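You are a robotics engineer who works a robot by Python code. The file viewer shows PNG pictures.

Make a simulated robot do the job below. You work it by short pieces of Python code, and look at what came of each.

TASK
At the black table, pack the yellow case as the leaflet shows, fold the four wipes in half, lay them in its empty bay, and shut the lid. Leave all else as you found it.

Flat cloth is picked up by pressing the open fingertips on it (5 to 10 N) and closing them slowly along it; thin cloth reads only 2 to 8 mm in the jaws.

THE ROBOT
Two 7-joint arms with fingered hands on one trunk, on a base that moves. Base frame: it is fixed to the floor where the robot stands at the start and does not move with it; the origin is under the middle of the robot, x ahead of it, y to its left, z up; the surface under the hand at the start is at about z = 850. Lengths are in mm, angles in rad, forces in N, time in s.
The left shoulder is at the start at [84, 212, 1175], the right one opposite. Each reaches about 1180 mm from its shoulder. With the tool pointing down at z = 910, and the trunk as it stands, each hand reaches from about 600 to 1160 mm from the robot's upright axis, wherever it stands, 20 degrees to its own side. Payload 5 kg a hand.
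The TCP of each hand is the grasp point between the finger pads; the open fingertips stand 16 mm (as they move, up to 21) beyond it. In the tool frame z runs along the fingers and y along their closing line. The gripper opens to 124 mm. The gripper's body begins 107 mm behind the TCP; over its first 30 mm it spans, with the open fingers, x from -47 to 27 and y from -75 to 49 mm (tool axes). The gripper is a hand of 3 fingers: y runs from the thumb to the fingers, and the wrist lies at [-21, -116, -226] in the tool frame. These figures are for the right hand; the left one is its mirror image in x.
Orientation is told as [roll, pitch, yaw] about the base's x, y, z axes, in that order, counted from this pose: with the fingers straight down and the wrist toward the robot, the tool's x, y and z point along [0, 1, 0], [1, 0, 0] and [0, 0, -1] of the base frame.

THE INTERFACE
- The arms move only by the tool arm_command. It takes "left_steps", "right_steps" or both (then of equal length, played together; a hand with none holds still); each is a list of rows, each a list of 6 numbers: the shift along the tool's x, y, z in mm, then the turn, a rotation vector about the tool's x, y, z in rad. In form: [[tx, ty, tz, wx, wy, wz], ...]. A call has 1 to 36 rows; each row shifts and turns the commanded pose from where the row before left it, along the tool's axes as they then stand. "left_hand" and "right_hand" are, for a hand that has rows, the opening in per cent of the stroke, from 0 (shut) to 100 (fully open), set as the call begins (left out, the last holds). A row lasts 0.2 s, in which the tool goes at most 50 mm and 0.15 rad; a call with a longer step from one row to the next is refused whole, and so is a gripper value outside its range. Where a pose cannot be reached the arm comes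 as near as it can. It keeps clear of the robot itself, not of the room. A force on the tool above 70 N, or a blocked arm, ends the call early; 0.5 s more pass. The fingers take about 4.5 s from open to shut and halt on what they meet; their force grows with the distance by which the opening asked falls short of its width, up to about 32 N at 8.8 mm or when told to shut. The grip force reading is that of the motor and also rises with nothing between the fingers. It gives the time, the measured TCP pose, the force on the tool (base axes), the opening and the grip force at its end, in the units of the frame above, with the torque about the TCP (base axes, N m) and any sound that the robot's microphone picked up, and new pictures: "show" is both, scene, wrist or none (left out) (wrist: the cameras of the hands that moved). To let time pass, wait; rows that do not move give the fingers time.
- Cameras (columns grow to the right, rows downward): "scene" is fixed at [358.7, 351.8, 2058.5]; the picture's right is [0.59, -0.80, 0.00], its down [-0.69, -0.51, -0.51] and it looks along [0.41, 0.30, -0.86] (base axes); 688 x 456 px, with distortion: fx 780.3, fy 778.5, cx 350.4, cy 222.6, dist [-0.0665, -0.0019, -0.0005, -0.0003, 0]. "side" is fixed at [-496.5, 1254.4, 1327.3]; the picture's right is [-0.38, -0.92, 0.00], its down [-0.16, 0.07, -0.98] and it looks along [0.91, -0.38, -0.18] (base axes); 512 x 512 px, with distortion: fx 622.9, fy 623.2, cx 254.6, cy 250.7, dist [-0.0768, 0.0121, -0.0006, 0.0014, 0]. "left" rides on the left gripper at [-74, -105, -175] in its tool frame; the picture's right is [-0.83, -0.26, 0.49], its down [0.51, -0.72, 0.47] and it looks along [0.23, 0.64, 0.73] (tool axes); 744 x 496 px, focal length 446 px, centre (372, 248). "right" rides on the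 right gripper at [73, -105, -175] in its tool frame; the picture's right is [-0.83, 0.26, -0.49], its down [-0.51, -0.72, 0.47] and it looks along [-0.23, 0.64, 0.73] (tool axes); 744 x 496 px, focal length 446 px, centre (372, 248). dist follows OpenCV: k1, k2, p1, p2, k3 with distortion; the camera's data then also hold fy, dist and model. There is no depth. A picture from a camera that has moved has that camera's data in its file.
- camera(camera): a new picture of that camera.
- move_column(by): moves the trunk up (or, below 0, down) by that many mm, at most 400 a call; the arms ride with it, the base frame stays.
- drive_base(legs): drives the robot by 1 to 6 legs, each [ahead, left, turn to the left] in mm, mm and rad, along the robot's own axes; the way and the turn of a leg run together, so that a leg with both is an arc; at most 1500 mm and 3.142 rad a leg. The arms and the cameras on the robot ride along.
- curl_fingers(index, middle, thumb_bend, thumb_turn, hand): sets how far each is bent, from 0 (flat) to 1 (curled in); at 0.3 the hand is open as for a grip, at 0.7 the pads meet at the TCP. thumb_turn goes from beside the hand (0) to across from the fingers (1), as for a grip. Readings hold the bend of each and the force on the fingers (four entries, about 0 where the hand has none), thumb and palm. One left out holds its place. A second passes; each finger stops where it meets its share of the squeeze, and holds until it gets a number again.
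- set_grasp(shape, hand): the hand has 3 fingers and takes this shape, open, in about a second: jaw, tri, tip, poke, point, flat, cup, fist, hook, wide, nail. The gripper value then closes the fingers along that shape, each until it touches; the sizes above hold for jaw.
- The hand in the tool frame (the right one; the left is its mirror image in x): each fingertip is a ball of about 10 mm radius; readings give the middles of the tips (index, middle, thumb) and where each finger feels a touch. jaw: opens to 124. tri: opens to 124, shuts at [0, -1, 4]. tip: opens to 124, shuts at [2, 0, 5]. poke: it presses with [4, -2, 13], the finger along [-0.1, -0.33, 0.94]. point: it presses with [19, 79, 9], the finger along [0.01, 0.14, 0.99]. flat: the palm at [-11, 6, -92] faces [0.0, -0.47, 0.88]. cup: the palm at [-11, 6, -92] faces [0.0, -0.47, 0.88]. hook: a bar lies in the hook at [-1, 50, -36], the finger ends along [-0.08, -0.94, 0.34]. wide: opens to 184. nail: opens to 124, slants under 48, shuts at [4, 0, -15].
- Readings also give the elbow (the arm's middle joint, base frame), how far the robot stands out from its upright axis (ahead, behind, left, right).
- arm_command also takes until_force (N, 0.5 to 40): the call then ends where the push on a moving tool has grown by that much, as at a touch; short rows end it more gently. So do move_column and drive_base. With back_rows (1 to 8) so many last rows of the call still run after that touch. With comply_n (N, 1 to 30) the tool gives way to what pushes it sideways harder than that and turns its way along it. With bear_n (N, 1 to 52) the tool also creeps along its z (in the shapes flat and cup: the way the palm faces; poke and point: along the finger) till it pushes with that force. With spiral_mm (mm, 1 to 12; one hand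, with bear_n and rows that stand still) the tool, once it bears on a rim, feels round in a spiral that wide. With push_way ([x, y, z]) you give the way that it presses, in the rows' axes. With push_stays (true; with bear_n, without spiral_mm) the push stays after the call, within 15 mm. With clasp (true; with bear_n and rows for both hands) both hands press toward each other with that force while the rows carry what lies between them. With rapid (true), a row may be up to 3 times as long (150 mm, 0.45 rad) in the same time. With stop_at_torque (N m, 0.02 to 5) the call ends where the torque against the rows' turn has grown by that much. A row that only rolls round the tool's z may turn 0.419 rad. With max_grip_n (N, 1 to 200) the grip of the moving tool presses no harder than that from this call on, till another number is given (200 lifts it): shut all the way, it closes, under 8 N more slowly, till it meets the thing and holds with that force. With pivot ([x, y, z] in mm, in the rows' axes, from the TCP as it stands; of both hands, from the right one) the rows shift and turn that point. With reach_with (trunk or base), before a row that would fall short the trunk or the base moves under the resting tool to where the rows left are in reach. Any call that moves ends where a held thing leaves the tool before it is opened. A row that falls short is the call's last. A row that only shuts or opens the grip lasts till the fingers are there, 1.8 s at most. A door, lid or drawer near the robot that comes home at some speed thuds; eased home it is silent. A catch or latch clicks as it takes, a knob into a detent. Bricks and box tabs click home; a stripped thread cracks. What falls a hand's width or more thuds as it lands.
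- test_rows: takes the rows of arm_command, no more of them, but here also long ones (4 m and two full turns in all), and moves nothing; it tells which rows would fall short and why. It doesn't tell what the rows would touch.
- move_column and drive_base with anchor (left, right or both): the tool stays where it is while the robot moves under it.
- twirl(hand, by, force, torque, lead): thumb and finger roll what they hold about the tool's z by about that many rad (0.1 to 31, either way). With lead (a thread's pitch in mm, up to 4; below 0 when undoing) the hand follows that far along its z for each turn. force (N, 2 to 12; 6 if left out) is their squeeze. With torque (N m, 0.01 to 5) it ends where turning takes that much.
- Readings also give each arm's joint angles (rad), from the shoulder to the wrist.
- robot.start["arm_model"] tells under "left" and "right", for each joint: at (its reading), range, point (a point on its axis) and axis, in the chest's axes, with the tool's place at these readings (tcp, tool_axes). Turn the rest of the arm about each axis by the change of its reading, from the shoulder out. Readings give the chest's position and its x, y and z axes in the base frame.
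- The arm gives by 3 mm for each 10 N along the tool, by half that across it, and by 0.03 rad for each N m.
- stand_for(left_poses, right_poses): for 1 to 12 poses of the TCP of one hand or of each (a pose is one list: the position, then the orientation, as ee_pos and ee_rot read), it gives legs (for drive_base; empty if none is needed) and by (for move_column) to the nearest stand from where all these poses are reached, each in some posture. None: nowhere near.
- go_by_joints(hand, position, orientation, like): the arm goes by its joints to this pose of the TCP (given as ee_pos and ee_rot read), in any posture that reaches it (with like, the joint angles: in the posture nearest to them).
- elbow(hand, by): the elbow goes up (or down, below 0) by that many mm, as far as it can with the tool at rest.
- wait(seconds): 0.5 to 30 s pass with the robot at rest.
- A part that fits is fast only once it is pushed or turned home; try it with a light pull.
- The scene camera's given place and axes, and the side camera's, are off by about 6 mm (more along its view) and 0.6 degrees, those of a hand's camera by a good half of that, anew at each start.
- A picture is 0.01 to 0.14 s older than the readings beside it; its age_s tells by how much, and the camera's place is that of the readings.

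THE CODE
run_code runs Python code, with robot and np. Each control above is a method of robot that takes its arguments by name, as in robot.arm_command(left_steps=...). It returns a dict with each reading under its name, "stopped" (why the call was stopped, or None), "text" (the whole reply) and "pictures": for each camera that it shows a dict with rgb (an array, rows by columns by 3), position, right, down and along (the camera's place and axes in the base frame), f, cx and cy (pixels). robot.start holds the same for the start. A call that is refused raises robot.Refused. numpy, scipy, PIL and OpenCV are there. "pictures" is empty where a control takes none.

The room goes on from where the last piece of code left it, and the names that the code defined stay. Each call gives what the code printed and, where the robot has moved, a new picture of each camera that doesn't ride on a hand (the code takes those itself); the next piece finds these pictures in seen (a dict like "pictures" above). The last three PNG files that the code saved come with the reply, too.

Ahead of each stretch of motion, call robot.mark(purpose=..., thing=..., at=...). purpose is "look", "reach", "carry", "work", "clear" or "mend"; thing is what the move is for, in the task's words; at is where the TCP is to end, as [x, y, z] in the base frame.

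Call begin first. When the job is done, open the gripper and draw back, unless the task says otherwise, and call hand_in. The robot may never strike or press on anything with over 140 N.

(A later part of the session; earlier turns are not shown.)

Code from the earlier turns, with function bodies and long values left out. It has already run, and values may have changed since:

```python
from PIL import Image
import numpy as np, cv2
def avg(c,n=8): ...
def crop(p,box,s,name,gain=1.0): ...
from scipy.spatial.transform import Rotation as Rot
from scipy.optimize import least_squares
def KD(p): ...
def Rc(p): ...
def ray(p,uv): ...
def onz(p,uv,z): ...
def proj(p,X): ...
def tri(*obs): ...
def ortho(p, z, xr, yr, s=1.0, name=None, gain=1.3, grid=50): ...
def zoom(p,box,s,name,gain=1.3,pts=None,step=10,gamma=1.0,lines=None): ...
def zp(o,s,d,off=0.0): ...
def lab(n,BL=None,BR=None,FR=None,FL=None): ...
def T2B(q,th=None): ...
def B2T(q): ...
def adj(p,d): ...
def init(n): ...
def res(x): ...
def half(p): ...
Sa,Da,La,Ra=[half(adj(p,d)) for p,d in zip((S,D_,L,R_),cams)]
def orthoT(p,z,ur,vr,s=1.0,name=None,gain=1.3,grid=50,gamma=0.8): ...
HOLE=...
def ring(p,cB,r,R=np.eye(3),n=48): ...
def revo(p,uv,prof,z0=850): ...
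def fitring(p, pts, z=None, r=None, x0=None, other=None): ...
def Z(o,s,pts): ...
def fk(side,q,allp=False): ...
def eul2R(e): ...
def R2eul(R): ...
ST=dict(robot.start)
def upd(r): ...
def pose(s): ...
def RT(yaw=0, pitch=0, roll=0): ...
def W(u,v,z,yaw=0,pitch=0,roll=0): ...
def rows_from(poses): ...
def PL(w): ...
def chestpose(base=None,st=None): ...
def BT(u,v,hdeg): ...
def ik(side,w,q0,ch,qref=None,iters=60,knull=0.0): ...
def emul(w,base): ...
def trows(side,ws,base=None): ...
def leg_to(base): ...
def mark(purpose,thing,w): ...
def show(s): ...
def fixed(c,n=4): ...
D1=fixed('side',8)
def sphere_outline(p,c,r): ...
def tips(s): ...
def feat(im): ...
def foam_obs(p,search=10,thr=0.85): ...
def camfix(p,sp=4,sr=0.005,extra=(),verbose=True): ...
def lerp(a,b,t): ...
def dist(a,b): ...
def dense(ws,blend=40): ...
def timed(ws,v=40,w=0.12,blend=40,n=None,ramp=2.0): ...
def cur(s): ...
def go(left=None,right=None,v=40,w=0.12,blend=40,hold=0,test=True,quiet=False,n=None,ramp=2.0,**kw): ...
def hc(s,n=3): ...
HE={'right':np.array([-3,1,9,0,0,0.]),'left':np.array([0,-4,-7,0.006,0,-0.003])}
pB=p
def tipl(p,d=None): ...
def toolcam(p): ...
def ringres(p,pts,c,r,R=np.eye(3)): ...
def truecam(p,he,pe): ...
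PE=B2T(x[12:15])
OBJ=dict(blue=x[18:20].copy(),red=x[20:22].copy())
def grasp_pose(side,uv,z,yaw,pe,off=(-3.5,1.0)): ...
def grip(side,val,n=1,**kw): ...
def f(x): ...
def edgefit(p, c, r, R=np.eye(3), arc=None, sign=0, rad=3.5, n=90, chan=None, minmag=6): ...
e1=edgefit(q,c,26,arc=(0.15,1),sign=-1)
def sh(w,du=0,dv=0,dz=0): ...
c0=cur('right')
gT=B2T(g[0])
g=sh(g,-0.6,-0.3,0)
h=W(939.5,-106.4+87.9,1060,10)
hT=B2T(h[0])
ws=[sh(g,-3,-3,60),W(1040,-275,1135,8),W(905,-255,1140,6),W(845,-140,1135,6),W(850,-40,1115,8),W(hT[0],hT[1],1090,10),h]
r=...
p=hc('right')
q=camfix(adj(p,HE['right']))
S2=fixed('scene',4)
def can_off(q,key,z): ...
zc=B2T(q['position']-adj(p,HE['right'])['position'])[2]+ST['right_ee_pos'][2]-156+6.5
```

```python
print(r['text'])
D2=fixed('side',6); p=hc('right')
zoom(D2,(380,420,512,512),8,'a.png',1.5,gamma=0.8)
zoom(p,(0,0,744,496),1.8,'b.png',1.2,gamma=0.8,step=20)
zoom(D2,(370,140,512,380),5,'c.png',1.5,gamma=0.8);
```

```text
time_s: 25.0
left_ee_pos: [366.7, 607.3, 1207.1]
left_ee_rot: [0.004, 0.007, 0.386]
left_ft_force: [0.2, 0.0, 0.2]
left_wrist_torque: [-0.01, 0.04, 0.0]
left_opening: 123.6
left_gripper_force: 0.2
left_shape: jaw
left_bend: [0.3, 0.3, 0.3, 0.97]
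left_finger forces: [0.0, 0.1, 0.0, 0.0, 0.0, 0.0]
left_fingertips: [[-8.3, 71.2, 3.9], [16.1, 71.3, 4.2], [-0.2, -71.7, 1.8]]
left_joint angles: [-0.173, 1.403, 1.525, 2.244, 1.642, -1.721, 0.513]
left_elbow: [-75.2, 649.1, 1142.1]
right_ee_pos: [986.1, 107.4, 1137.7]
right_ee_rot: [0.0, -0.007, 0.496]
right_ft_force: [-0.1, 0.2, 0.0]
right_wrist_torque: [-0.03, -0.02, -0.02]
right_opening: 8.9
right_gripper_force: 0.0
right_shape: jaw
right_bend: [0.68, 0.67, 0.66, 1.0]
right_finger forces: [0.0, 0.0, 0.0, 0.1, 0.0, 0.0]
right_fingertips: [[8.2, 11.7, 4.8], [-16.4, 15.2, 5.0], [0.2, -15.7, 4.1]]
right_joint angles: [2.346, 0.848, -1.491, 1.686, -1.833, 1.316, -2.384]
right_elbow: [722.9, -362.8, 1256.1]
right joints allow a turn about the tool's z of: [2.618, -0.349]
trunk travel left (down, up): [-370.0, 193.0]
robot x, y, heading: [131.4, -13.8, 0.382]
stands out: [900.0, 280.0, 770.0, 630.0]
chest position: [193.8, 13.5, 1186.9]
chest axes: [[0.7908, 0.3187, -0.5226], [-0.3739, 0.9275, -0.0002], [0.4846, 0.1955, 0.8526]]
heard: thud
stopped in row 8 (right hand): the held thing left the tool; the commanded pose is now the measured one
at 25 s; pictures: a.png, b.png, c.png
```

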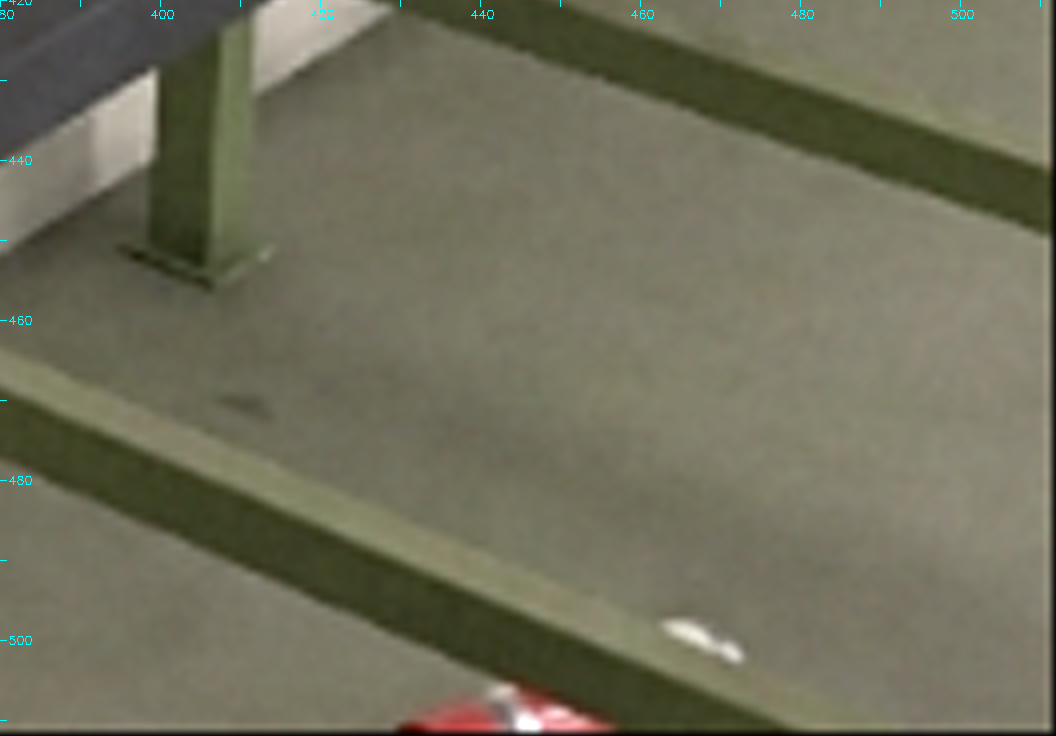

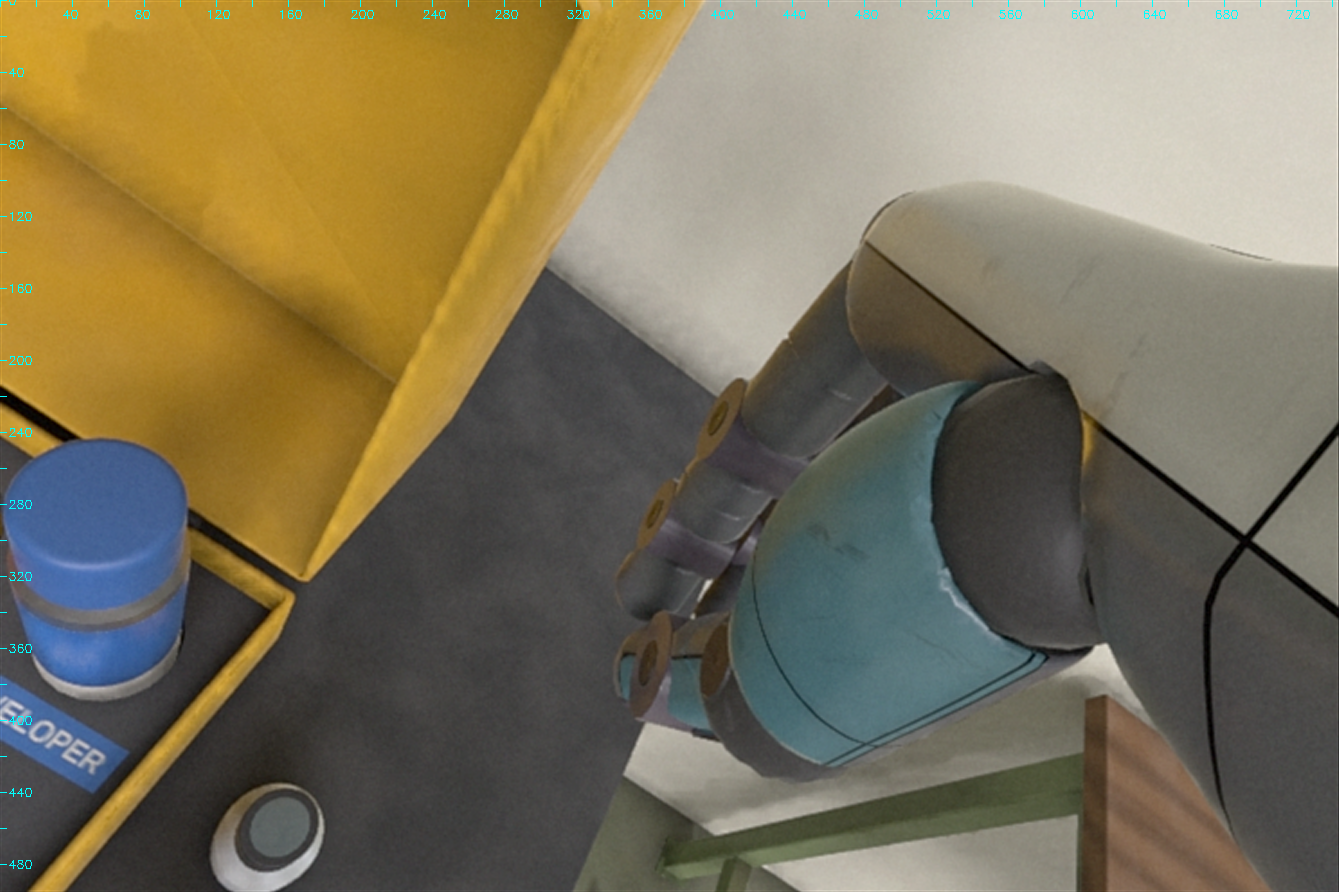

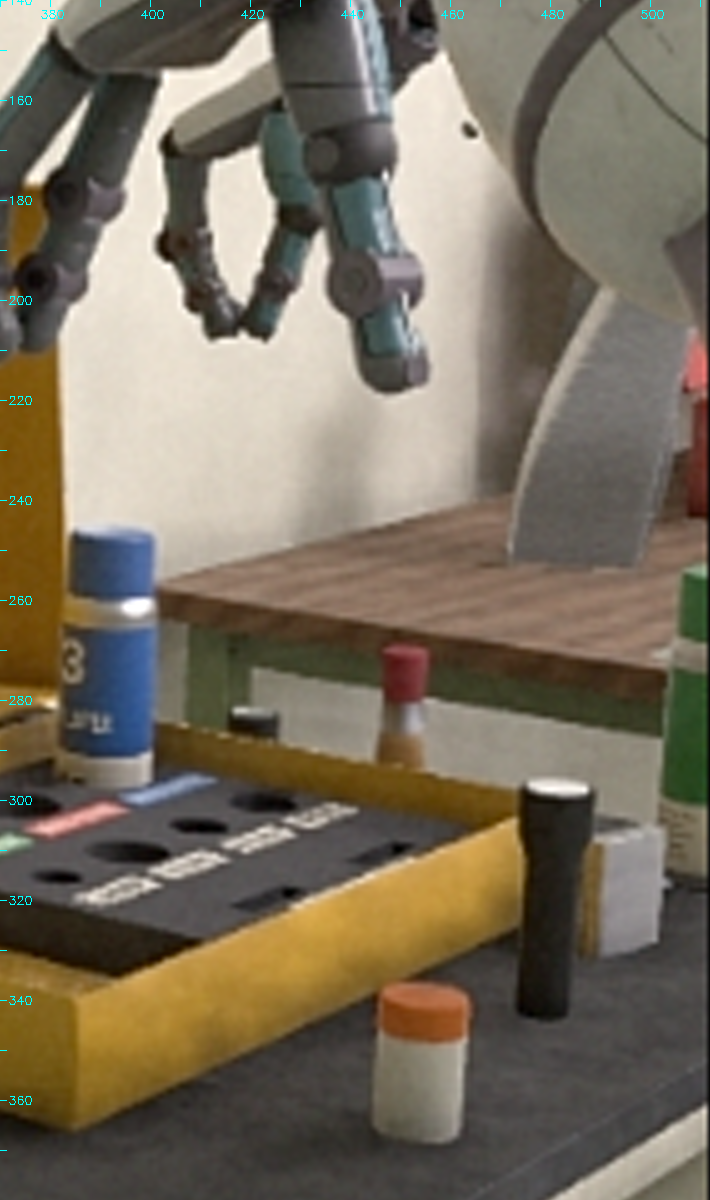

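```python
ims=[]
for i in range(3):
    r=robot.camera(camera='side'); ims.append(r['pictures']['side']); print(r.get('time_s'))
z=[zoom(im,(330,470,512,512),6,None,1.5,gamma=0.8) for im in [seen['side']]+ims]
Image.fromarray(np.vstack(z)).save('a.png')
for uv in [(470,510),(445,512),(445,506)]: print(uv,B2T(onz(D2,uv,26)),B2T(onz(D2,uv,52)))
print(B2T(onz(D2,(467,500),0)),B2T(onz(D2,(467,500),52)))
```

```text
None
None
None
(470, 510) [ 865.26 -565.41   26.  ] [ 848.   -527.18   52.  ]
(445, 512) [ 923.98 -493.58   26.  ] [ 905.55 -456.79   52.  ]
(445, 506) [ 942.47 -526.95   26.  ] [ 923.67 -489.49   52.  ]
[ 920.98 -655.65    0.  ] [ 884.97 -577.15   52.  ]
at 25 s; pictures: a.png
```

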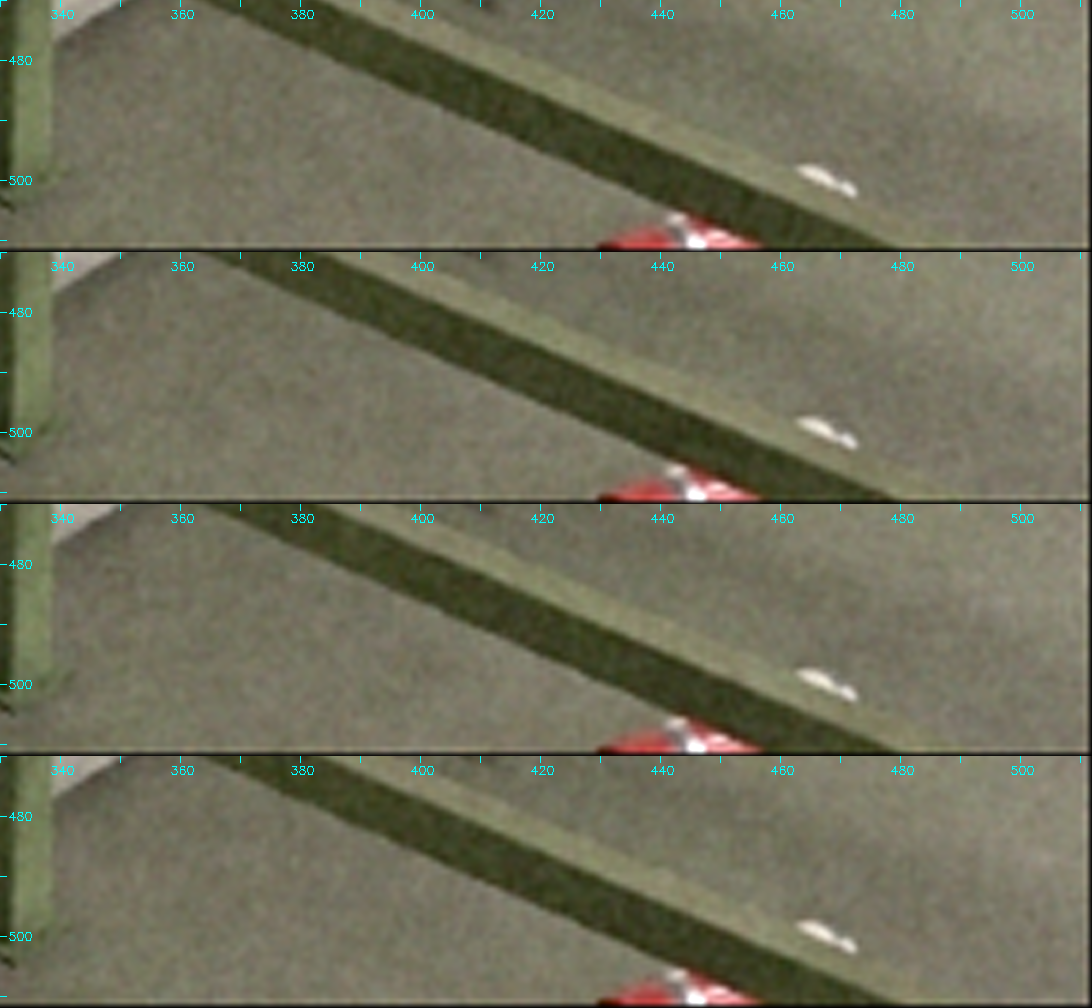

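```python
qq=truecam(p,HE['right'],np.r_[T2B(PE),0,0,0])
print('other table back-left top corner',[ (B2T(x[0]),x[1]) for x in [tri((qq,(1107/1.8,696/1.8)),(truecam(pB,HE['right'],np.r_[T2B(PE),0,0,0]),(1141/1.8,697/1.8)))]])
zoom(D2,(340,215,512,300),7,'a.png',1.5,gamma=0.8)
for z in (800,850,900): print(z,B2T(onz(qq,(1107/1.8,696/1.8),z)),B2T(onz(qq,(1107/1.8,880/1.8),z)),B2T(onz(D2,(410,258),z)),B2T(onz(D2,(502,273.5),z)))
print('cap end',B2T(onz(D2,(433,510),48)),'foot',B2T(onz(D2,(467,499),52)))
for w in [W(912,-500,28,-19),W(912,-500,28,-19,20)]:
    print(robot.stand_for(right_poses=[PL(w)])['text'])
    print(trows('right',[W(900,-520,1100,-19),w]))
cp,C=chestpose()
print(B2T(cp))
for dz in (100,200,300,400):
    tgt=cp+C@np.array([0,0,dz]); tT=B2T(tgt)
    print(dz,tT,trows('right',[W(700,-200,1350,90),W(500,-100,tT[2]+0,130,40),(tgt,RT(150,40))]))
```

```text
other table back-left top corner [(array([1325.23, -755.28,  850.37]), [4.3, 4.3])]
800 [1385.87 -823.67  800.  ] [1200.43 -822.    800.  ] [1421.51 -998.9   800.  ] [ 995.5  -976.92  800.  ]
850 [1331.84 -760.88  850.  ] [1165.01 -759.38  850.  ] [1287.1 -776.7  850. ] [ 901.4 -756.8  850. ]
900 [1277.82 -698.1   900.  ] [1129.59 -696.77  900.  ] [1152.7 -554.5  900. ] [ 807.3  -536.68  900.  ]
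cap end [ 944.86 -444.49   48.  ] foot [ 887.99 -583.03   52.  ]
legs: [[75.0, -150.0, 0.0], [0.0, 0.0, 0.262]]
by: -300.0
right hand would fall short: row 2 (row 2: the arm is stretched; short by 250.0 mm and 0.0 rad; the last pose is in reach with the trunk moved by -300.0 mm; with reach_with the robot looks for a place from which the rows are in reach)
legs: [[75.0, -150.0, 0.0], [0.0, 0.0, 0.262]]
by: -300.0
right hand would fall short: row 2 (row 2: joint 5 at its end (1 is at the shoulder); short by 567.0 mm and 0.192 rad; the last pose is in reach with the trunk moved by -300.0 mm; with reach_with the robot looks for a place from which the rows are in reach)
[ 185.26  -58.47 1186.9 ]
100 [ 237.52  -58.04 1272.16] right hand would fall short: row 1, 2, 3 (row 1: joint 7 at its end (1 is at the shoulder); short by 175.0 mm and 0.75 rad; the last pose is in reach with the trunk moved by -250.0 mm; with reach_with the robot looks for a place from which the rows are in reach)
200 [ 289.77  -57.61 1357.42] right hand would fall short: row 1, 2, 3 (row 1: joint 7 at its end (1 is at the shoulder); short by 175.0 mm and 0.75 rad; the last pose is in reach with the trunk moved by -150.0 mm; with reach_with the robot looks for a place from which the rows are in reach)
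300 [ 342.02  -57.18 1442.68] right hand would fall short: row 1, 2, 3 (row 1: joint 7 at its end (1 is at the shoulder); short by 175.0 mm and 0.75 rad; another posture of the arm reaches the last pose; with reach_with the robot looks for a place from which the rows are in reach)
400 [ 394.28  -56.75 1527.94] right hand would fall short: row 1, 2, 3 (row 1: joint 7 at its end (1 is at the shoulder); short by 175.0 mm and 0.75 rad; another posture of the arm reaches the last pose; with reach_with the robot looks for a place from which the rows are in reach)
at 25 s; pictures: scene, side, a.png
```

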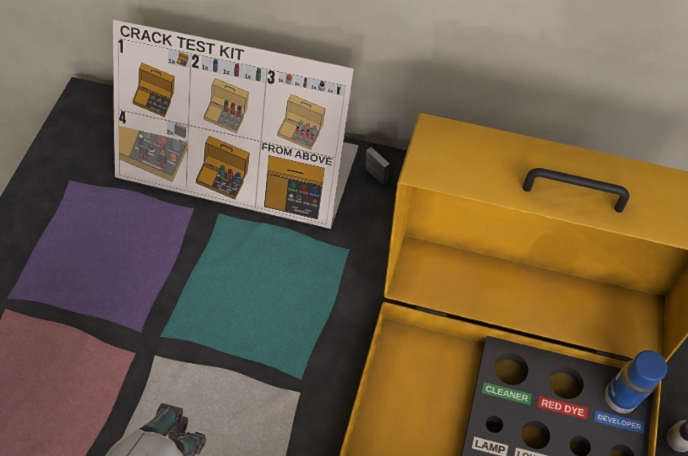

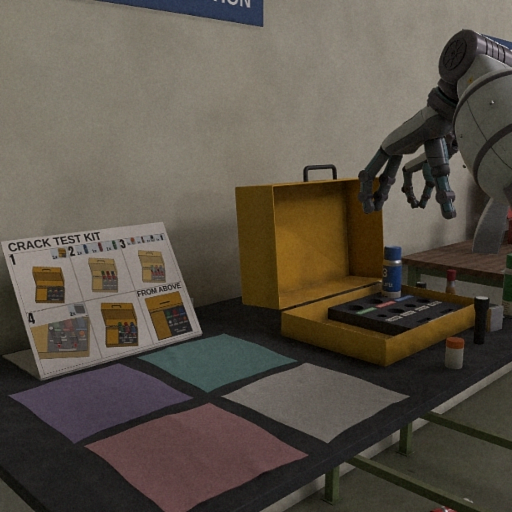

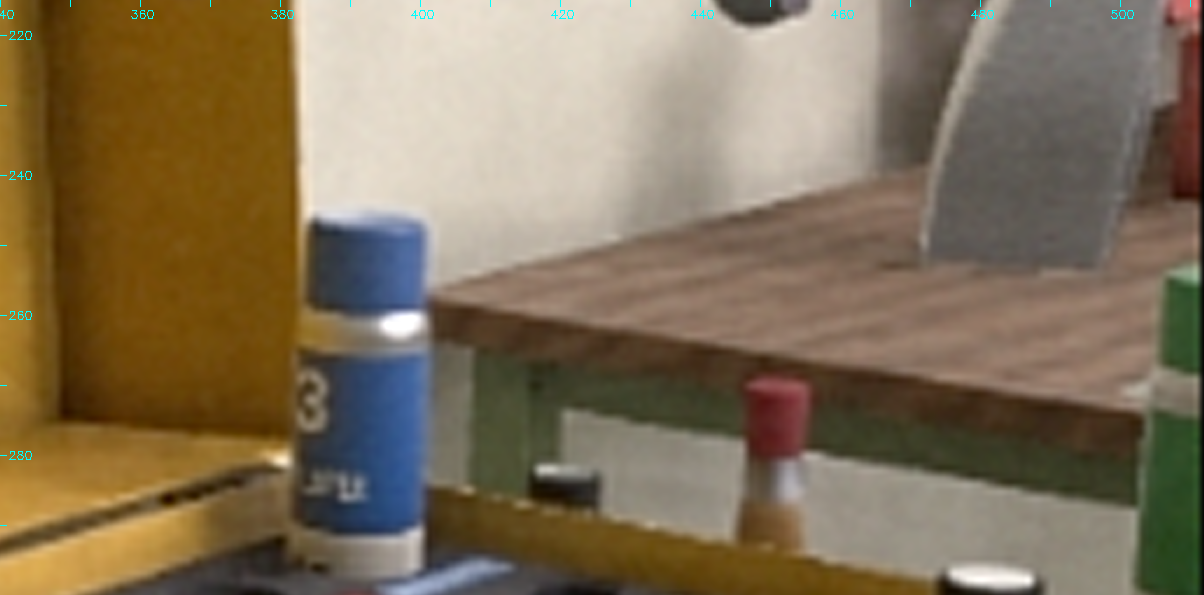

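```python
def probe(side,ws):
    r=robot.test_rows(**{side+'_steps':rows_from([pose(side)]+ws)})
    return r['text'].split('\n')[0][:150]
for z in (1100,1200,1300,1400,1500):
    ws=[W(640,200,z,-50,20),W(640,-60,z,-90,20)]+[W(u,-60,z,-90-(640-u)*0.1,20) for u in range(600,180,-40)]
    print(z,probe('left',ws))
for dz in (-150,-200,-250,-300):
  for du,dv in ((0,0),):
    pass
for base in [BT(117,-60,0),BT(117,-200,0),BT(117,-300,0),BT(180,-300,0),BT(220,-300,0),BT(60,-300,0),BT(0,-300,0)]:
    print(B2T([base[0],base[1],0])[:2],probe('right',[emul(W(916,-512,28,-22),base)]),robot.test_rows(right_steps=rows_from([pose('right'),emul(W(916,-512,28,-22),base)]))['text'].split(';')[2][:80])
```

```text
1100 left hand would fall short: row 7, 8, 9, 10, 11, 12, 13 (row 7: joint 4 at its end (1 is at the shoulder); short by 22.0 mm and 0.035 rad; no clear po
1200 left hand would fall short: row 9, 10, 11, 12, 13 (row 9: joint 4 at its end (1 is at the shoulder); short by 35.0 mm and 0.052 rad; the last pose is 
1300 left hand would fall short: row 8, 9, 10, 11, 12, 13 (row 8: the arm would meet the robot's body; short by 6.0 mm and 0.017 rad; the last pose is in r
1400 left hand would fall short: row 9, 10, 11, 12, 13 (row 9: the arm would meet the robot's body; short by 30.0 mm and 0.052 rad; the last pose is in rea
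1500 left hand would fall short: row 12, 13 (row 12: joint 2, 5 at its end (1 is at the shoulder); short by 19.0 mm and 0.035 rad; another posture of the a
[117. -60.] right hand would fall short: row 1 (row 1: the arm is stretched; short by 257.0 mm and 0.105 rad; the last pose is in reach with the trunk moved by -3  the last pose is in reach with the trunk moved by -300.0 mm
[ 117. -200.] right hand would fall short: row 1 (row 1: the arm is stretched; short by 229.0 mm and 0.105 rad; the last pose is in reach with the trunk moved by -3  the last pose is in reach with the trunk moved by -300.0 mm
[ 117. -300.] right hand would fall short: row 1 (row 1: the arm is stretched; short by 225.0 mm and 0.105 rad; the last pose is in reach with the trunk moved by -3  the last pose is in reach with the trunk moved by -300.0 mm
[ 180. -300.] right hand would fall short: row 1 (row 1: the arm is stretched; short by 183.0 mm and 0.087 rad; the last pose is in reach with the trunk moved by -2  the last pose is in reach with the trunk moved by -250.0 mm
[ 220. -300.] right hand would fall short: row 1 (row 1: the arm is stretched; short by 158.0 mm and 0.07 rad; the last pose is in reach with the trunk moved by -20  the last pose is in reach with the trunk moved by -200.0 mm
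[  60. -300.] right hand would fall short: row 1 (row 1: the arm is stretched; short by 265.0 mm and 0.122 rad; the last pose is in reach with the trunk moved by -3  the last pose is in reach with the trunk moved by -300.0 mm
[   0. -300.] right hand would fall short: row 1 (row 1: the arm is stretched; short by 311.0 mm and 0.14 rad; the last pose is in reach with the trunk moved by -35  the last pose is in reach with the trunk moved by -350.0 mm
at 25 s; pictures: scene, side
```

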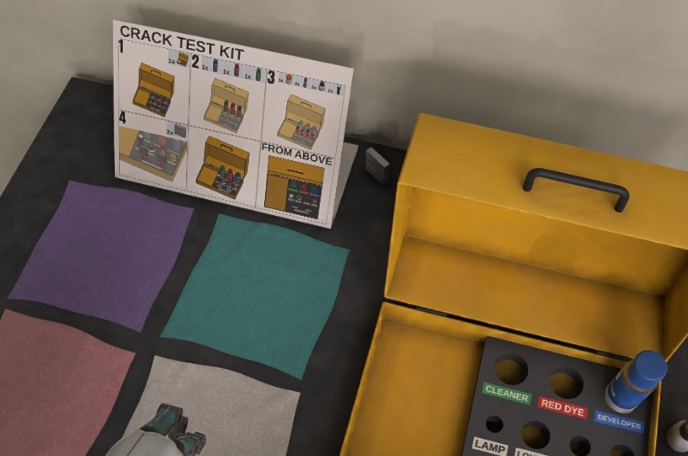

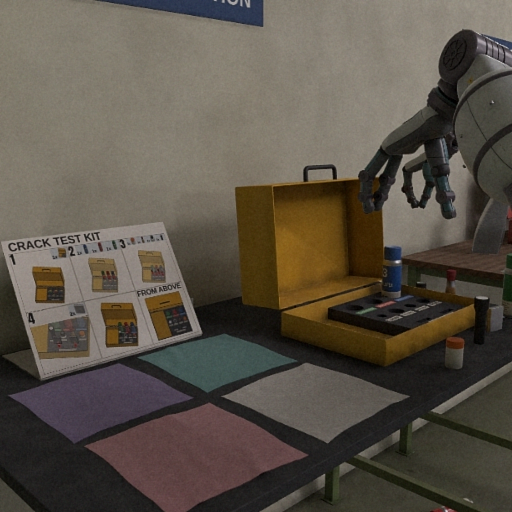

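```python
def chlow(dz,fw=None,dp=None,base=None):
    cp,C=chestpose(base); fw=-dz*0.13 if fw is None else fw; dp=-dz*0.03 if dp is None else dp
    return cp+T2B([fw,0,dz]),C@Rot.from_euler('y',dp,degrees=True).as_matrix()
def simpath(side,ws,q,ch,step=60,knull=0.1,pr=True):
    out=[]
    for a,b in zip(ws[:-1],ws[1:]):
        d,an=dist(a,b); n=max(1,int(max(d/step,an/0.2)))
        for t in np.linspace(0,1,n+1)[1:]:
            q,e,er,pts=ik(side,lerp(a,b,t),q,ch,iters=20,knull=knull); out.append((q,e,er,pts))
        if pr: print(B2T(b[0]).round(),q,'err',round(e),round(er,2),'elb',pts[3].round(),'wr',pts[5].round())
    return q,out
q=np.array(ST['right_joint angles'])
A=W(900,-520,1130,-15)
q,_=simpath('right',[pose('right'),A],q,chestpose())
for dz in (-100,-200,-320):
    q,_=simpath('right',[sh(A,0,0,dz+1),sh(A,0,0,dz)],q,chlow(dz))
ch=chlow(-320)
q,_=simpath('right',[sh(A,0,0,-320),W(900,-520,650,-18),W(900,-520,500,-20),W(905,-515,300,-22),W(915,-510,130,-22),W(916,-510,28,-22)],q,ch)
print('up')
q,_=simpath('right',[W(916,-510,28,-22),W(900,-520,300,-22),W(900,-520,600,-22),W(900,-520,700,-22)],q,ch)
q,_=simpath('right',[W(900,-520,1019,-22),W(900,-520,1020,-22)],q,chestpose())
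q,_=simpath('right',[W(900,-520,1020,-22),W(970,-400,1000,-22,0,45),W(1030,-290,980,-22,0,90),W(1030,-280,940,-22,0,90)],q,chestpose())
```

```text
[ 900. -520. 1130.] [ 2.29  1.2  -1.4   1.73 -1.92  1.42 -2.36] err 0 0.0 elb [ 408. -702. 1216.] wr [ 783. -511. 1356.]
[ 900. -520. 1030.] [ 2.3   1.22 -1.35  1.76 -1.92  1.45 -2.36] err 0 0.0 elb [ 413. -706. 1109.] wr [ 783. -511. 1256.]
[ 900. -520.  930.] [ 2.32  1.24 -1.3   1.8  -1.93  1.47 -2.35] err 0 0.0 elb [ 418. -710. 1002.] wr [ 783. -511. 1156.]
[ 900. -520.  810.] [ 2.34  1.26 -1.23  1.83 -1.93  1.49 -2.35] err 0 0.0 elb [ 424. -714.  874.] wr [ 783. -511. 1036.]
[ 900. -520.  650.] [ 2.11  1.32 -1.31  1.92 -2.11  1.27 -2.17] err 0 0.0 elb [ 400. -723.  835.] wr [ 783. -504.  875.]
[ 900. -520.  500.] [ 1.91  1.29 -1.41  1.88 -2.32  1.09 -2.  ] err 0 0.0 elb [ 405. -718.  798.] wr [ 784. -500.  725.]
[ 905. -515.  300.] [ 1.68  1.13 -1.49  1.66 -2.6   0.88 -1.77] err 0 0.0 elb [ 443. -686.  721.] wr [ 790. -491.  525.]
[ 915. -510.  130.] [ 1.51  0.91 -1.5   1.3  -2.77  0.67 -1.65] err 0 0.0 elb [ 479. -623.  629.] wr [ 800. -486.  355.]
[ 916. -510.   28.] [ 1.43  0.73 -1.49  0.97 -2.86  0.5  -1.6 ] err 0 0.0 elb [ 496. -560.  567.] wr [ 801. -486.  253.]
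up
[ 900. -520.  300.] [ 1.65  1.14 -1.45  1.67 -2.6   0.88 -1.78] err 0 0.0 elb [ 435. -689.  719.] wr [ 785. -496.  525.]
[ 900. -520.  600.] [ 2.    1.3  -1.29  1.92 -2.2   1.26 -2.06] err 0 0.0 elb [ 403. -721.  818.] wr [ 785. -496.  825.]
[ 900. -520.  700.] [ 2.13  1.29 -1.22  1.91 -2.09  1.41 -2.15] err 0 0.0 elb [ 412. -719.  839.] wr [ 785. -496.  925.]
[ 900. -520. 1020.] [ 2.04  1.23 -1.33  1.81 -2.09  1.37 -2.16] err 0 0.0 elb [ 402. -707. 1170.] wr [ 785. -496. 1245.]
[ 970. -400. 1000.] [ 1.8   1.22 -1.24  1.75 -1.87  0.66 -1.87] err 0 0.0 elb [ 397. -707. 1126.] wr [ 797. -518. 1144.]
[1030. -290.  980.] [ 1.5   1.   -1.17  1.59 -1.84 -0.12 -1.62] err 0 0.0 elb [ 447. -654. 1024.] wr [ 838. -456.  959.]
[1030. -280.  940.] [ 1.48  0.97 -1.21  1.55 -1.84 -0.18 -1.65] err 0 0.0 elb [ 453. -645. 1010.] wr [ 838. -446.  919.]
at 25 s; pictures: none, as the robot has not moved
```

```python
OBJ['green']=np.array([664.,-273])
g=grasp_pose('right',OBJ['green'],960,45,PE); print(B2T(g[0]))
ws=[W(720,-275,1085,38),sh(g,0,0,97)]
print(trows('right',ws+[g,sh(g,0,0,100),W(760,-150,1075,30),W(900,69,1060,10),W(939,69,1020,10),W(939,69,975,10)]))
mark('reach','green can',g)
r=go(right=ws,blend=50,right_hand=75,max_grip_n=200)
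p=hc('right'); q=truecam(p,HE['right'],np.r_[T2B(PE),0,0,0])
zoom(p,(0,0,744,496),1.8,'a.png',1.3,gamma=0.8,step=20,lines=revo(q,OBJ['green'],[(6.5,26.1),(166,22.7)]));
```

```text
[ 660.5  -276.57  968.12]
every row is in reach
  > right joints allow a turn about the tool's z of: [5.934, 0.0]
right T [ 659.6 -276.6 1065. ] yaw/pitch/roll [44.9 -0.  -0.4] F [-0.6  0.2  0.1] open 91.0 grip 0.1 q [ 2.25  1.35 -1.4   2.36 -1.51  1.13 -2.86] elb [ 344. -729. 1201.]
at 28 s; pictures: scene, side, a.png
```

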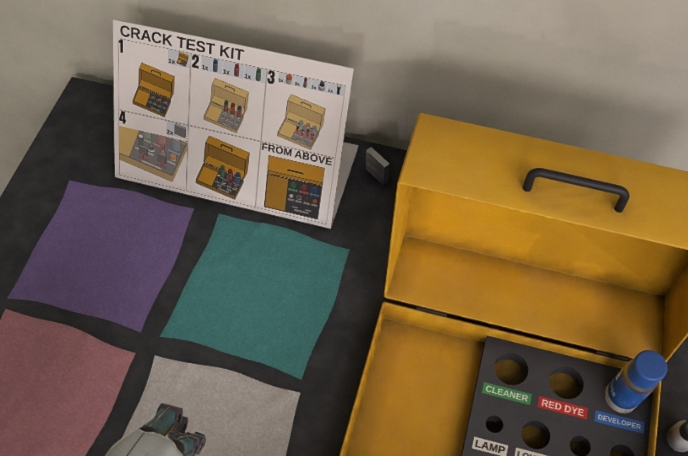

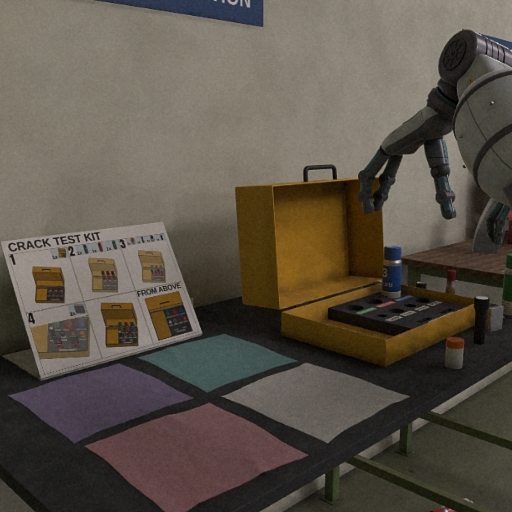

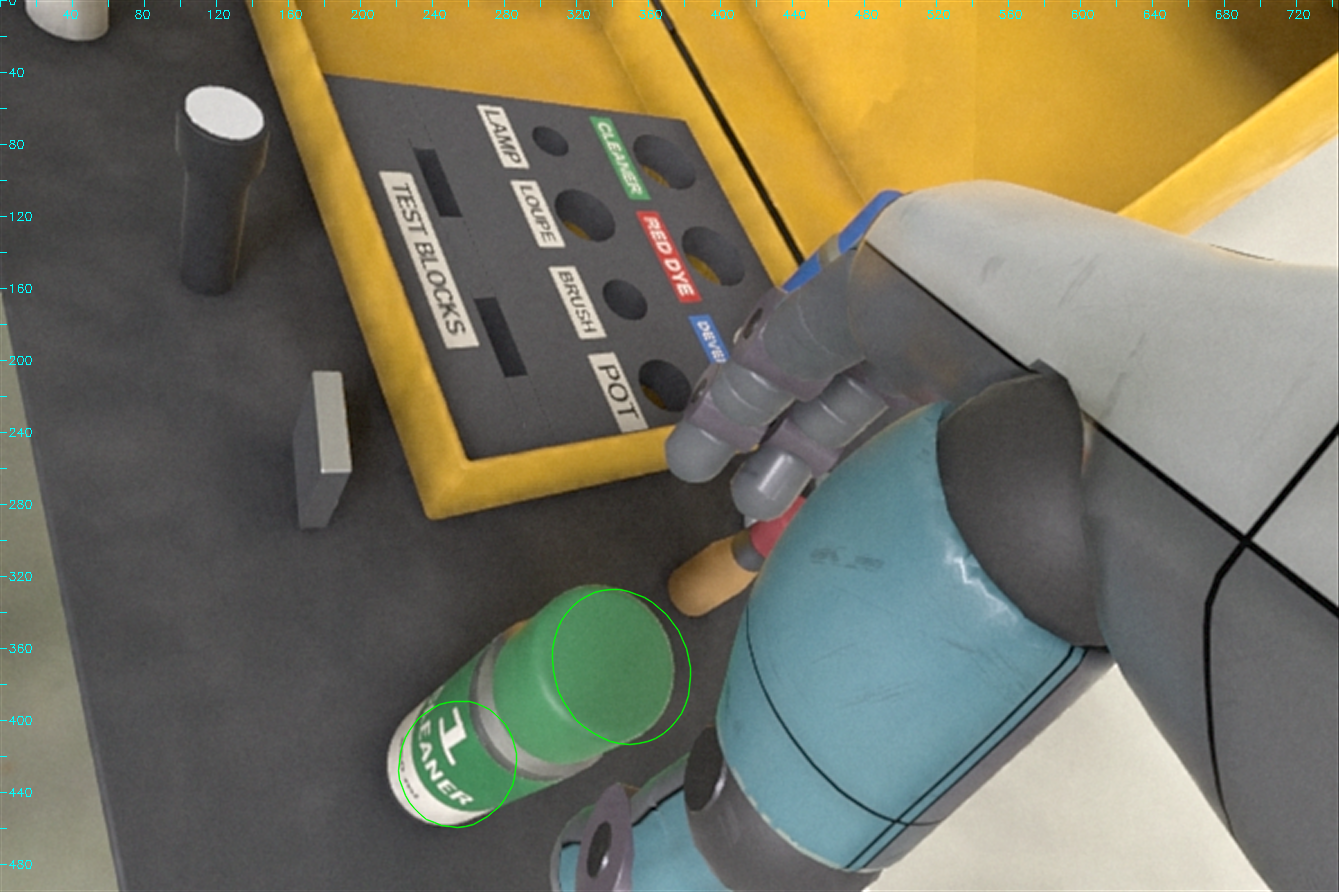

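```python
pGr=p; qa=adj(p,HE['right']); qGr=q=camfix(qa)
def pe_of(q,qa,p):
    # true minus told place of the TCP (table frame), from the camera fix
    t=p['tcp'][0]; loc=Rc(qa).T@(t-qa['position']); return B2T(q['position']+Rc(q)@loc-t)
pe=pe_of(q,qa,p); print('pe',pe)
def ringfind(q,c0,z,r,arc,sign,chan=None,rads=(10,4,2.5),free=False):
    c=np.array(c0,float)[:2]
    for rad in rads:
        e=edgefit(q,T2B([*c,z]),r,arc=arc,sign=sign,rad=rad,chan=chan)
        Q=np.array([B2T(onz(q,k,z))[:2] for k in e])
        s=least_squares(lambda x:np.linalg.norm(Q-x[:2],axis=1)-(x[2] if free else r),np.r_[c,r],loss='soft_l1',f_scale=0.3); c=s.x[:2]
    return s.x,np.median(np.abs(s.fun)),e
a,er,e1=ringfind(q,(660,-266),856.5,26,(0.15,1),-1); print(a,er)
b,er,e2=ringfind(q,(660,-266),1016,22.7,(-1,0.1),-1,chan=(-0.5,1,-0.5)); print(b,er)
zoom(q,(200,300,400,480),5,'a.png',1.2,gamma=0.8,pts=e1+e2)
zoom(q,(0,0,220,310),4,'b.png',1.3,gamma=0.7);
```

```text
camfix ['cle', 'cle', 'red', 'red', 'dev', 'lam', 'lam', 'lou', 'lou', 'bru', 'bru', 'pot', 'tes', 'tes', 'tes'] rms px 0.1 d cam [-2.6 -2.1  6.8] [ 0.19 -0.23  0.03] shift T [ 2.5  4.8 -5.2]
pe [ 2.09  5.8  -5.44]
[ 661.91 -269.     26.  ] 0.10386220732232587
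[ 662.19 -269.26   22.7 ] 0.12075972822921699
at 28 s; pictures: a.png, b.png
```

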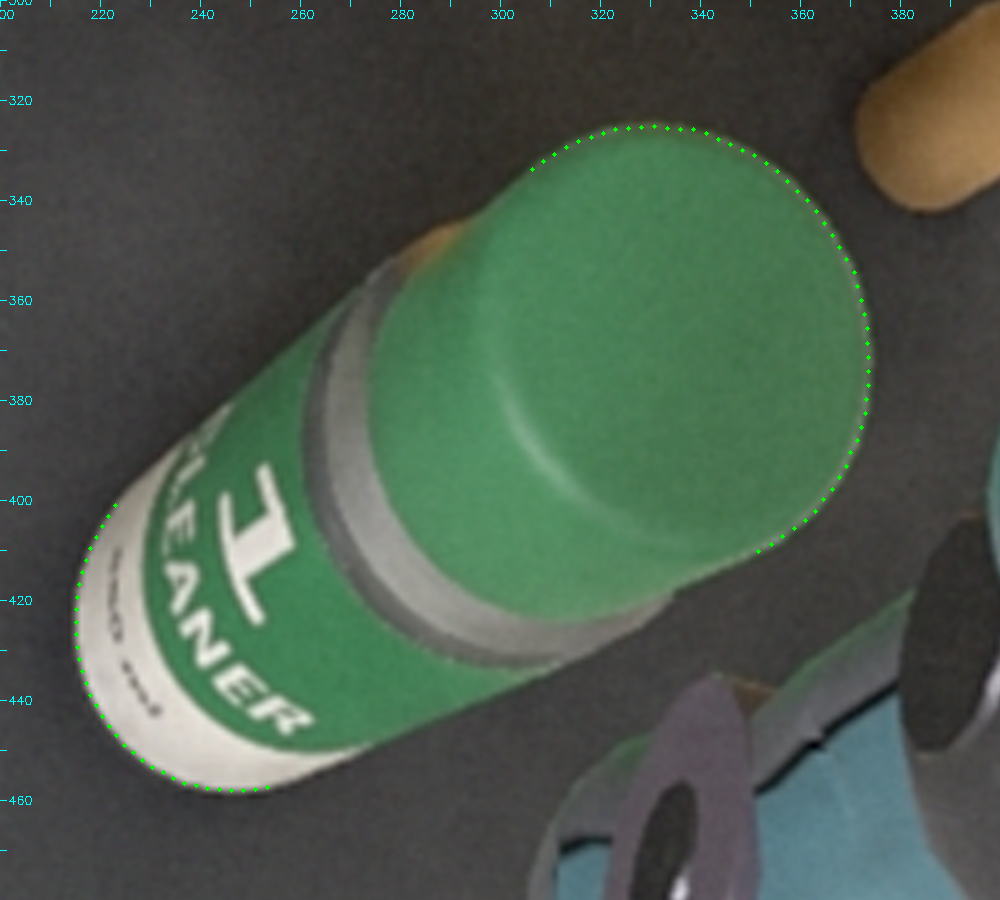

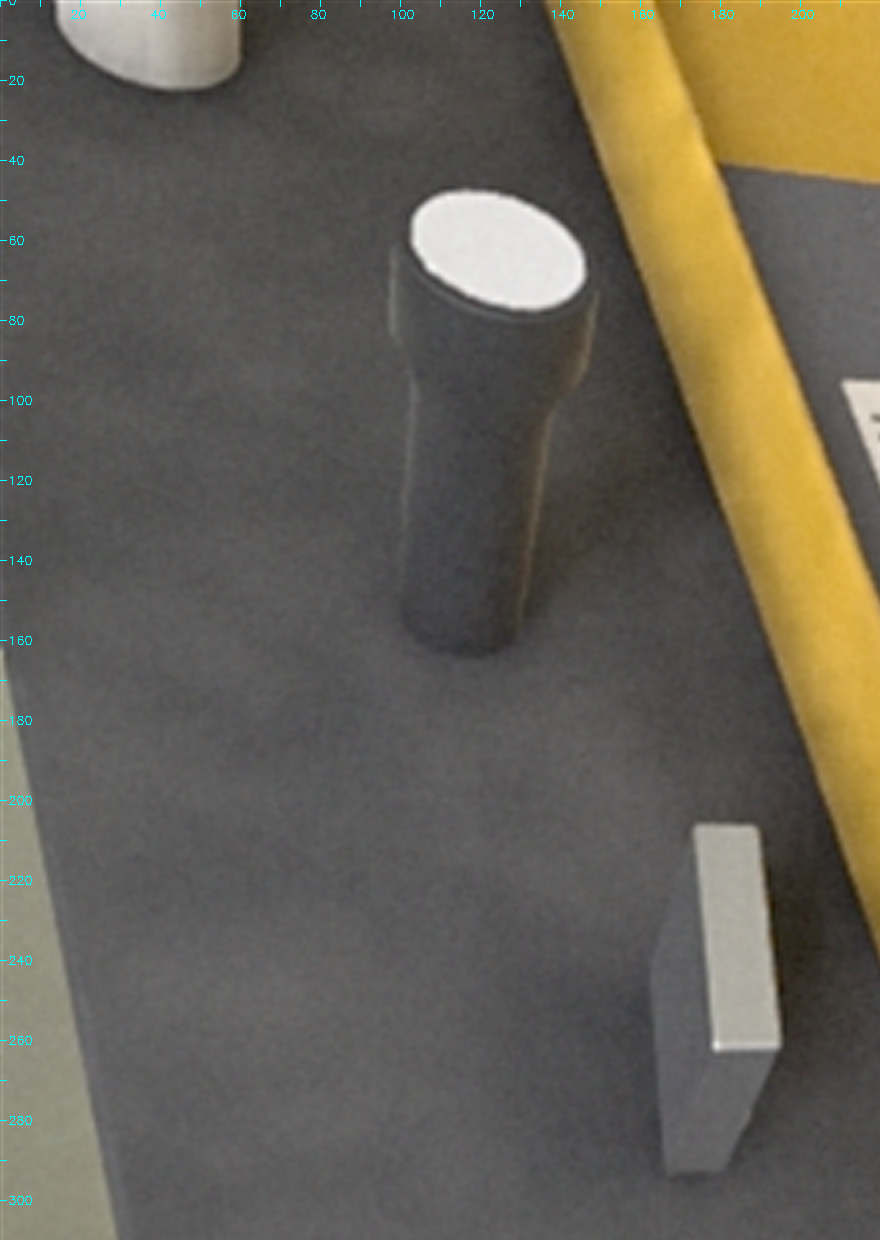

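```python
print('lamp',[B2T(x) if i==0 else x for i,x in enumerate(tri((q,(498/4,250/4)),(La,(400+1158/4,749/4)),(D1,(400+489/6,190+644/6))))])
for z in (906,908,910): print(z,[B2T(onz(q,(a/4,b/4),z))[:2] for a,b in [(694,826),(757,825),(781,1049),(714,1050)]])
print([B2T(onz(q,(a/4,b/4),850))[:2] for a,b in [(667,1174),(724,1172),(651,970)]], B2T(tri((q,(694/4,826/4)),(La,(400+1324/4,570/4)))[0]),B2T(tri((q,(757/4,825/4)),(La,(400+1285/4,549/4)))[0]))
OBJ['green']=np.array([662.0,-269.1]); PEg=pe
g=grasp_pose('right',OBJ['green'],960,44,pe,off=(-3.2,0.3))
mark('reach','green can',g)
r=go(right=[sh(g,0,0,75),g],v=22,blend=10,right_hand=66)
r=grip('right',0,3)
p=hc('right'); D2=fixed('side',3)
zoom(p,(200,200,500,496),3.5,'a.png',1.2,gamma=0.8)
zoom(D2,(440,180,512,330),7,'b.png',1.4,gamma=0.8);
```

```text
lamp [array([622.99,  -0.83, 958.86]), [0.6, 0.7, 0.8]]
906 [array([641.76, -95.88]), array([653.69, -96.97]), array([ 644.47, -146.95]), array([ 632.67, -144.88])]
908 [array([641.13, -97.09]), array([652.99, -98.17]), array([ 643.82, -147.85]), array([ 632.1 , -145.78])]
910 [array([640.5 , -98.31]), array([652.29, -99.38]), array([ 643.18, -148.74]), array([ 631.52, -146.69])]
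[array([ 632.22, -146.01]), array([ 643.23, -148.15]), array([641.02, -97.83])] [640.97 -97.09 907.92] [652.1  -98.99 909.19]
  > right joints allow a turn about the tool's z of: [0.349, 0.0]
right T [ 656.9 -272.9  965.3] yaw/pitch/roll [44.1 -0.1 -0.1] F [0.1 0.4 0.3] open 81.0 grip 0.1 q [ 2.13  1.38 -1.54  2.41 -1.74  0.98 -2.81] elb [ 335. -732. 1179.]
right T [ 656.9 -272.8  965.4] yaw/pitch/roll [44.1 -0.1 -0.1] F [0.1 0.6 0.3] open 40.3 grip 32.2 q [ 2.13  1.38 -1.54  2.41 -1.74  0.98 -2.81] elb [ 335. -732. 1179.]
  tips [[9.0, 29.5, 5.1], [-16.4, 31.0, 4.5], [-0.1, -32.2, 2.3]] ff [20.0, 11.9, 0.1, 0.1, 30.2, 0.0] {'left_mean force': [0.19, 0.03, 0.09], 'right_mean force': [-0.1, 0.56, 0.33], 'right_touch': [[5.3, 23.7, 5.0], [-14.1, 25.6, 4.2], [-0.3, -25.0, 2.5]], "right joints allow a turn about the tool's z of": [0.349, 0.0]}
at 32 s; pictures: scene, side, a.png, b.png
```

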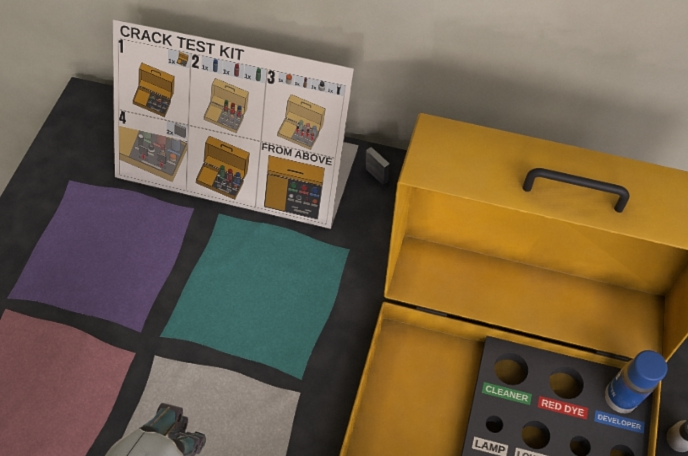

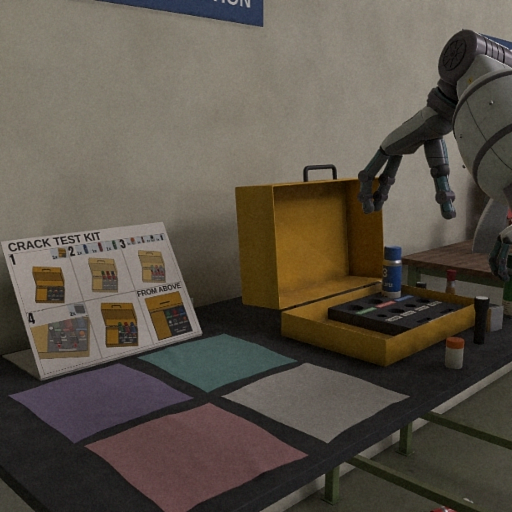

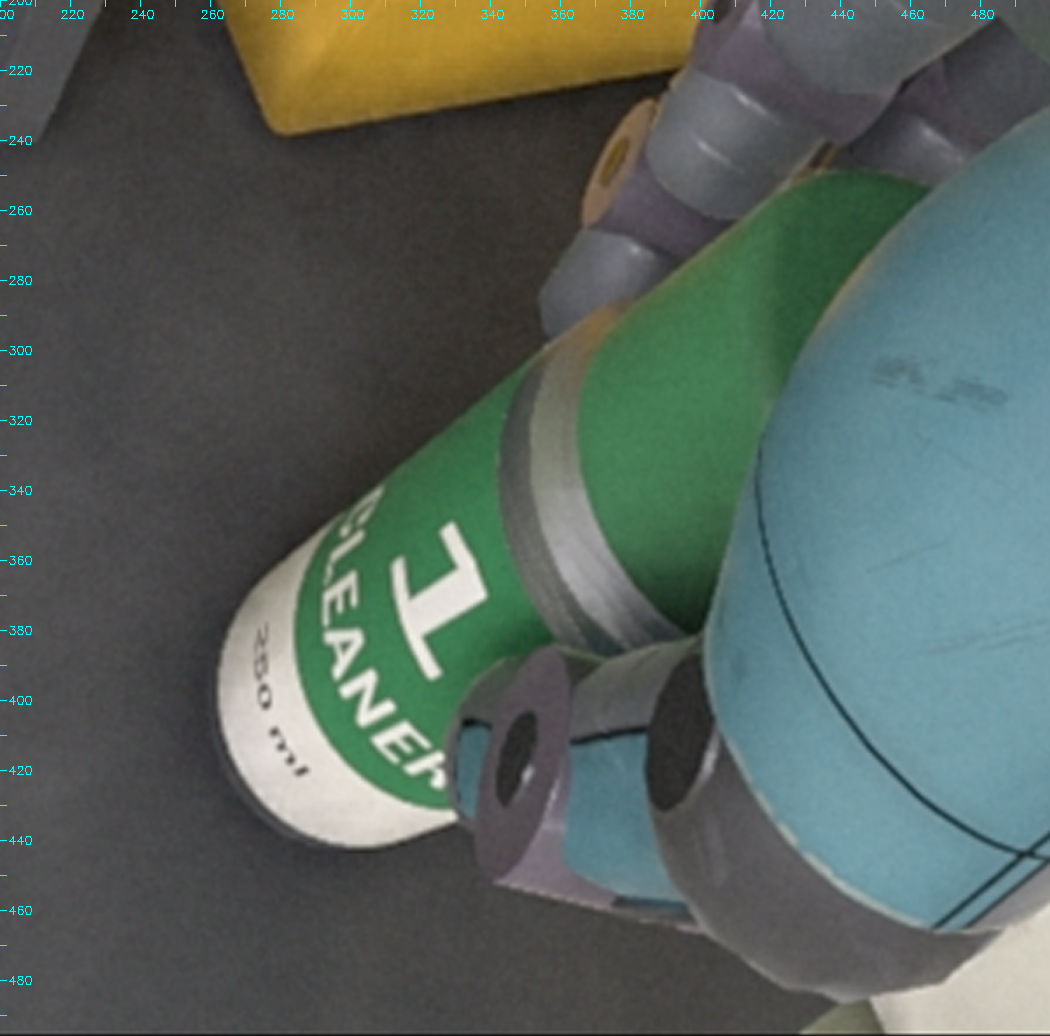

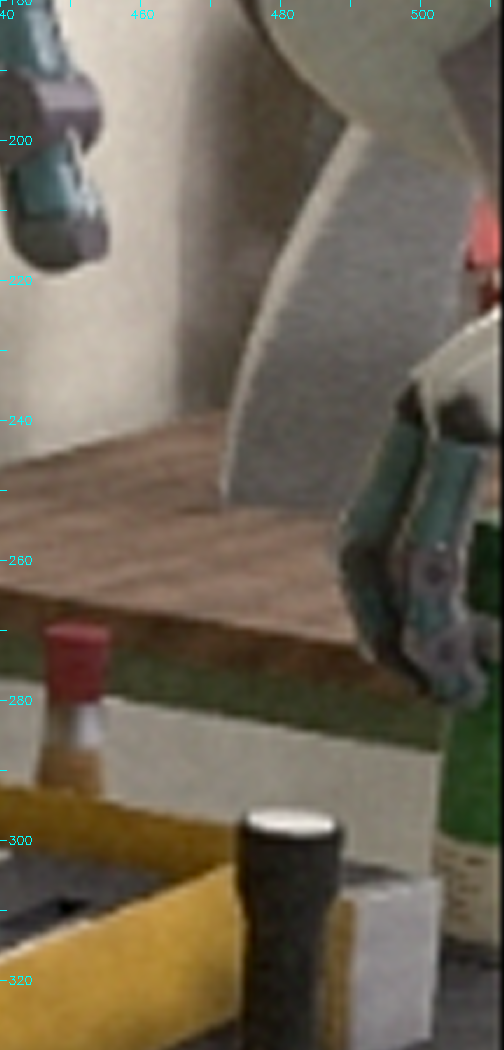

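```python
PEh=np.array([-0.4,4.8,-5.0])
h=grasp_pose('right',HOLE['green'],888+8+110,12,PEh,off=(-3.0,0.0)); hT=B2T(h[0])
ws=[sh(g,0,0,88),W(745,-110,1055,32),W(860,45,1050,18),W(hT[0],hT[1],1045,12),h]
mark('carry','green can',h)
r=go(right=ws,blend=[30,60,60,20],v=30,ramp=3)
p=hc('right'); qa=adj(p,HE['right']); q=camfix(qa)
S2=fixed('scene',4)
zoom(p,(0,100,500,496),2.6,'a.png',1.2,gamma=0.8,step=20,lines=[ring(q if q else qa,T2B([*HOLE['green'][:2],887.9]),26.8)]);
```

```text
> right_touch: [[6.0, 24.1, 5.2], [-14.1, 25.3, 5.5], [0.2, -25.2, 3.0]]
  > right joints allow a turn about the tool's z of: [2.443, -0.698]
right T [ 938.1   68.  1010.9] yaw/pitch/roll [12.1 -0.1  0.1] F [ 0.1 -0.  -2.1] open 40.0 grip 32.0 q [ 2.22  0.33 -1.57  1.6  -2.05  1.3  -2.  ] elb [ 666. -389. 1221.]
few matches 1
at 37 s; pictures: scene, side, a.png
```

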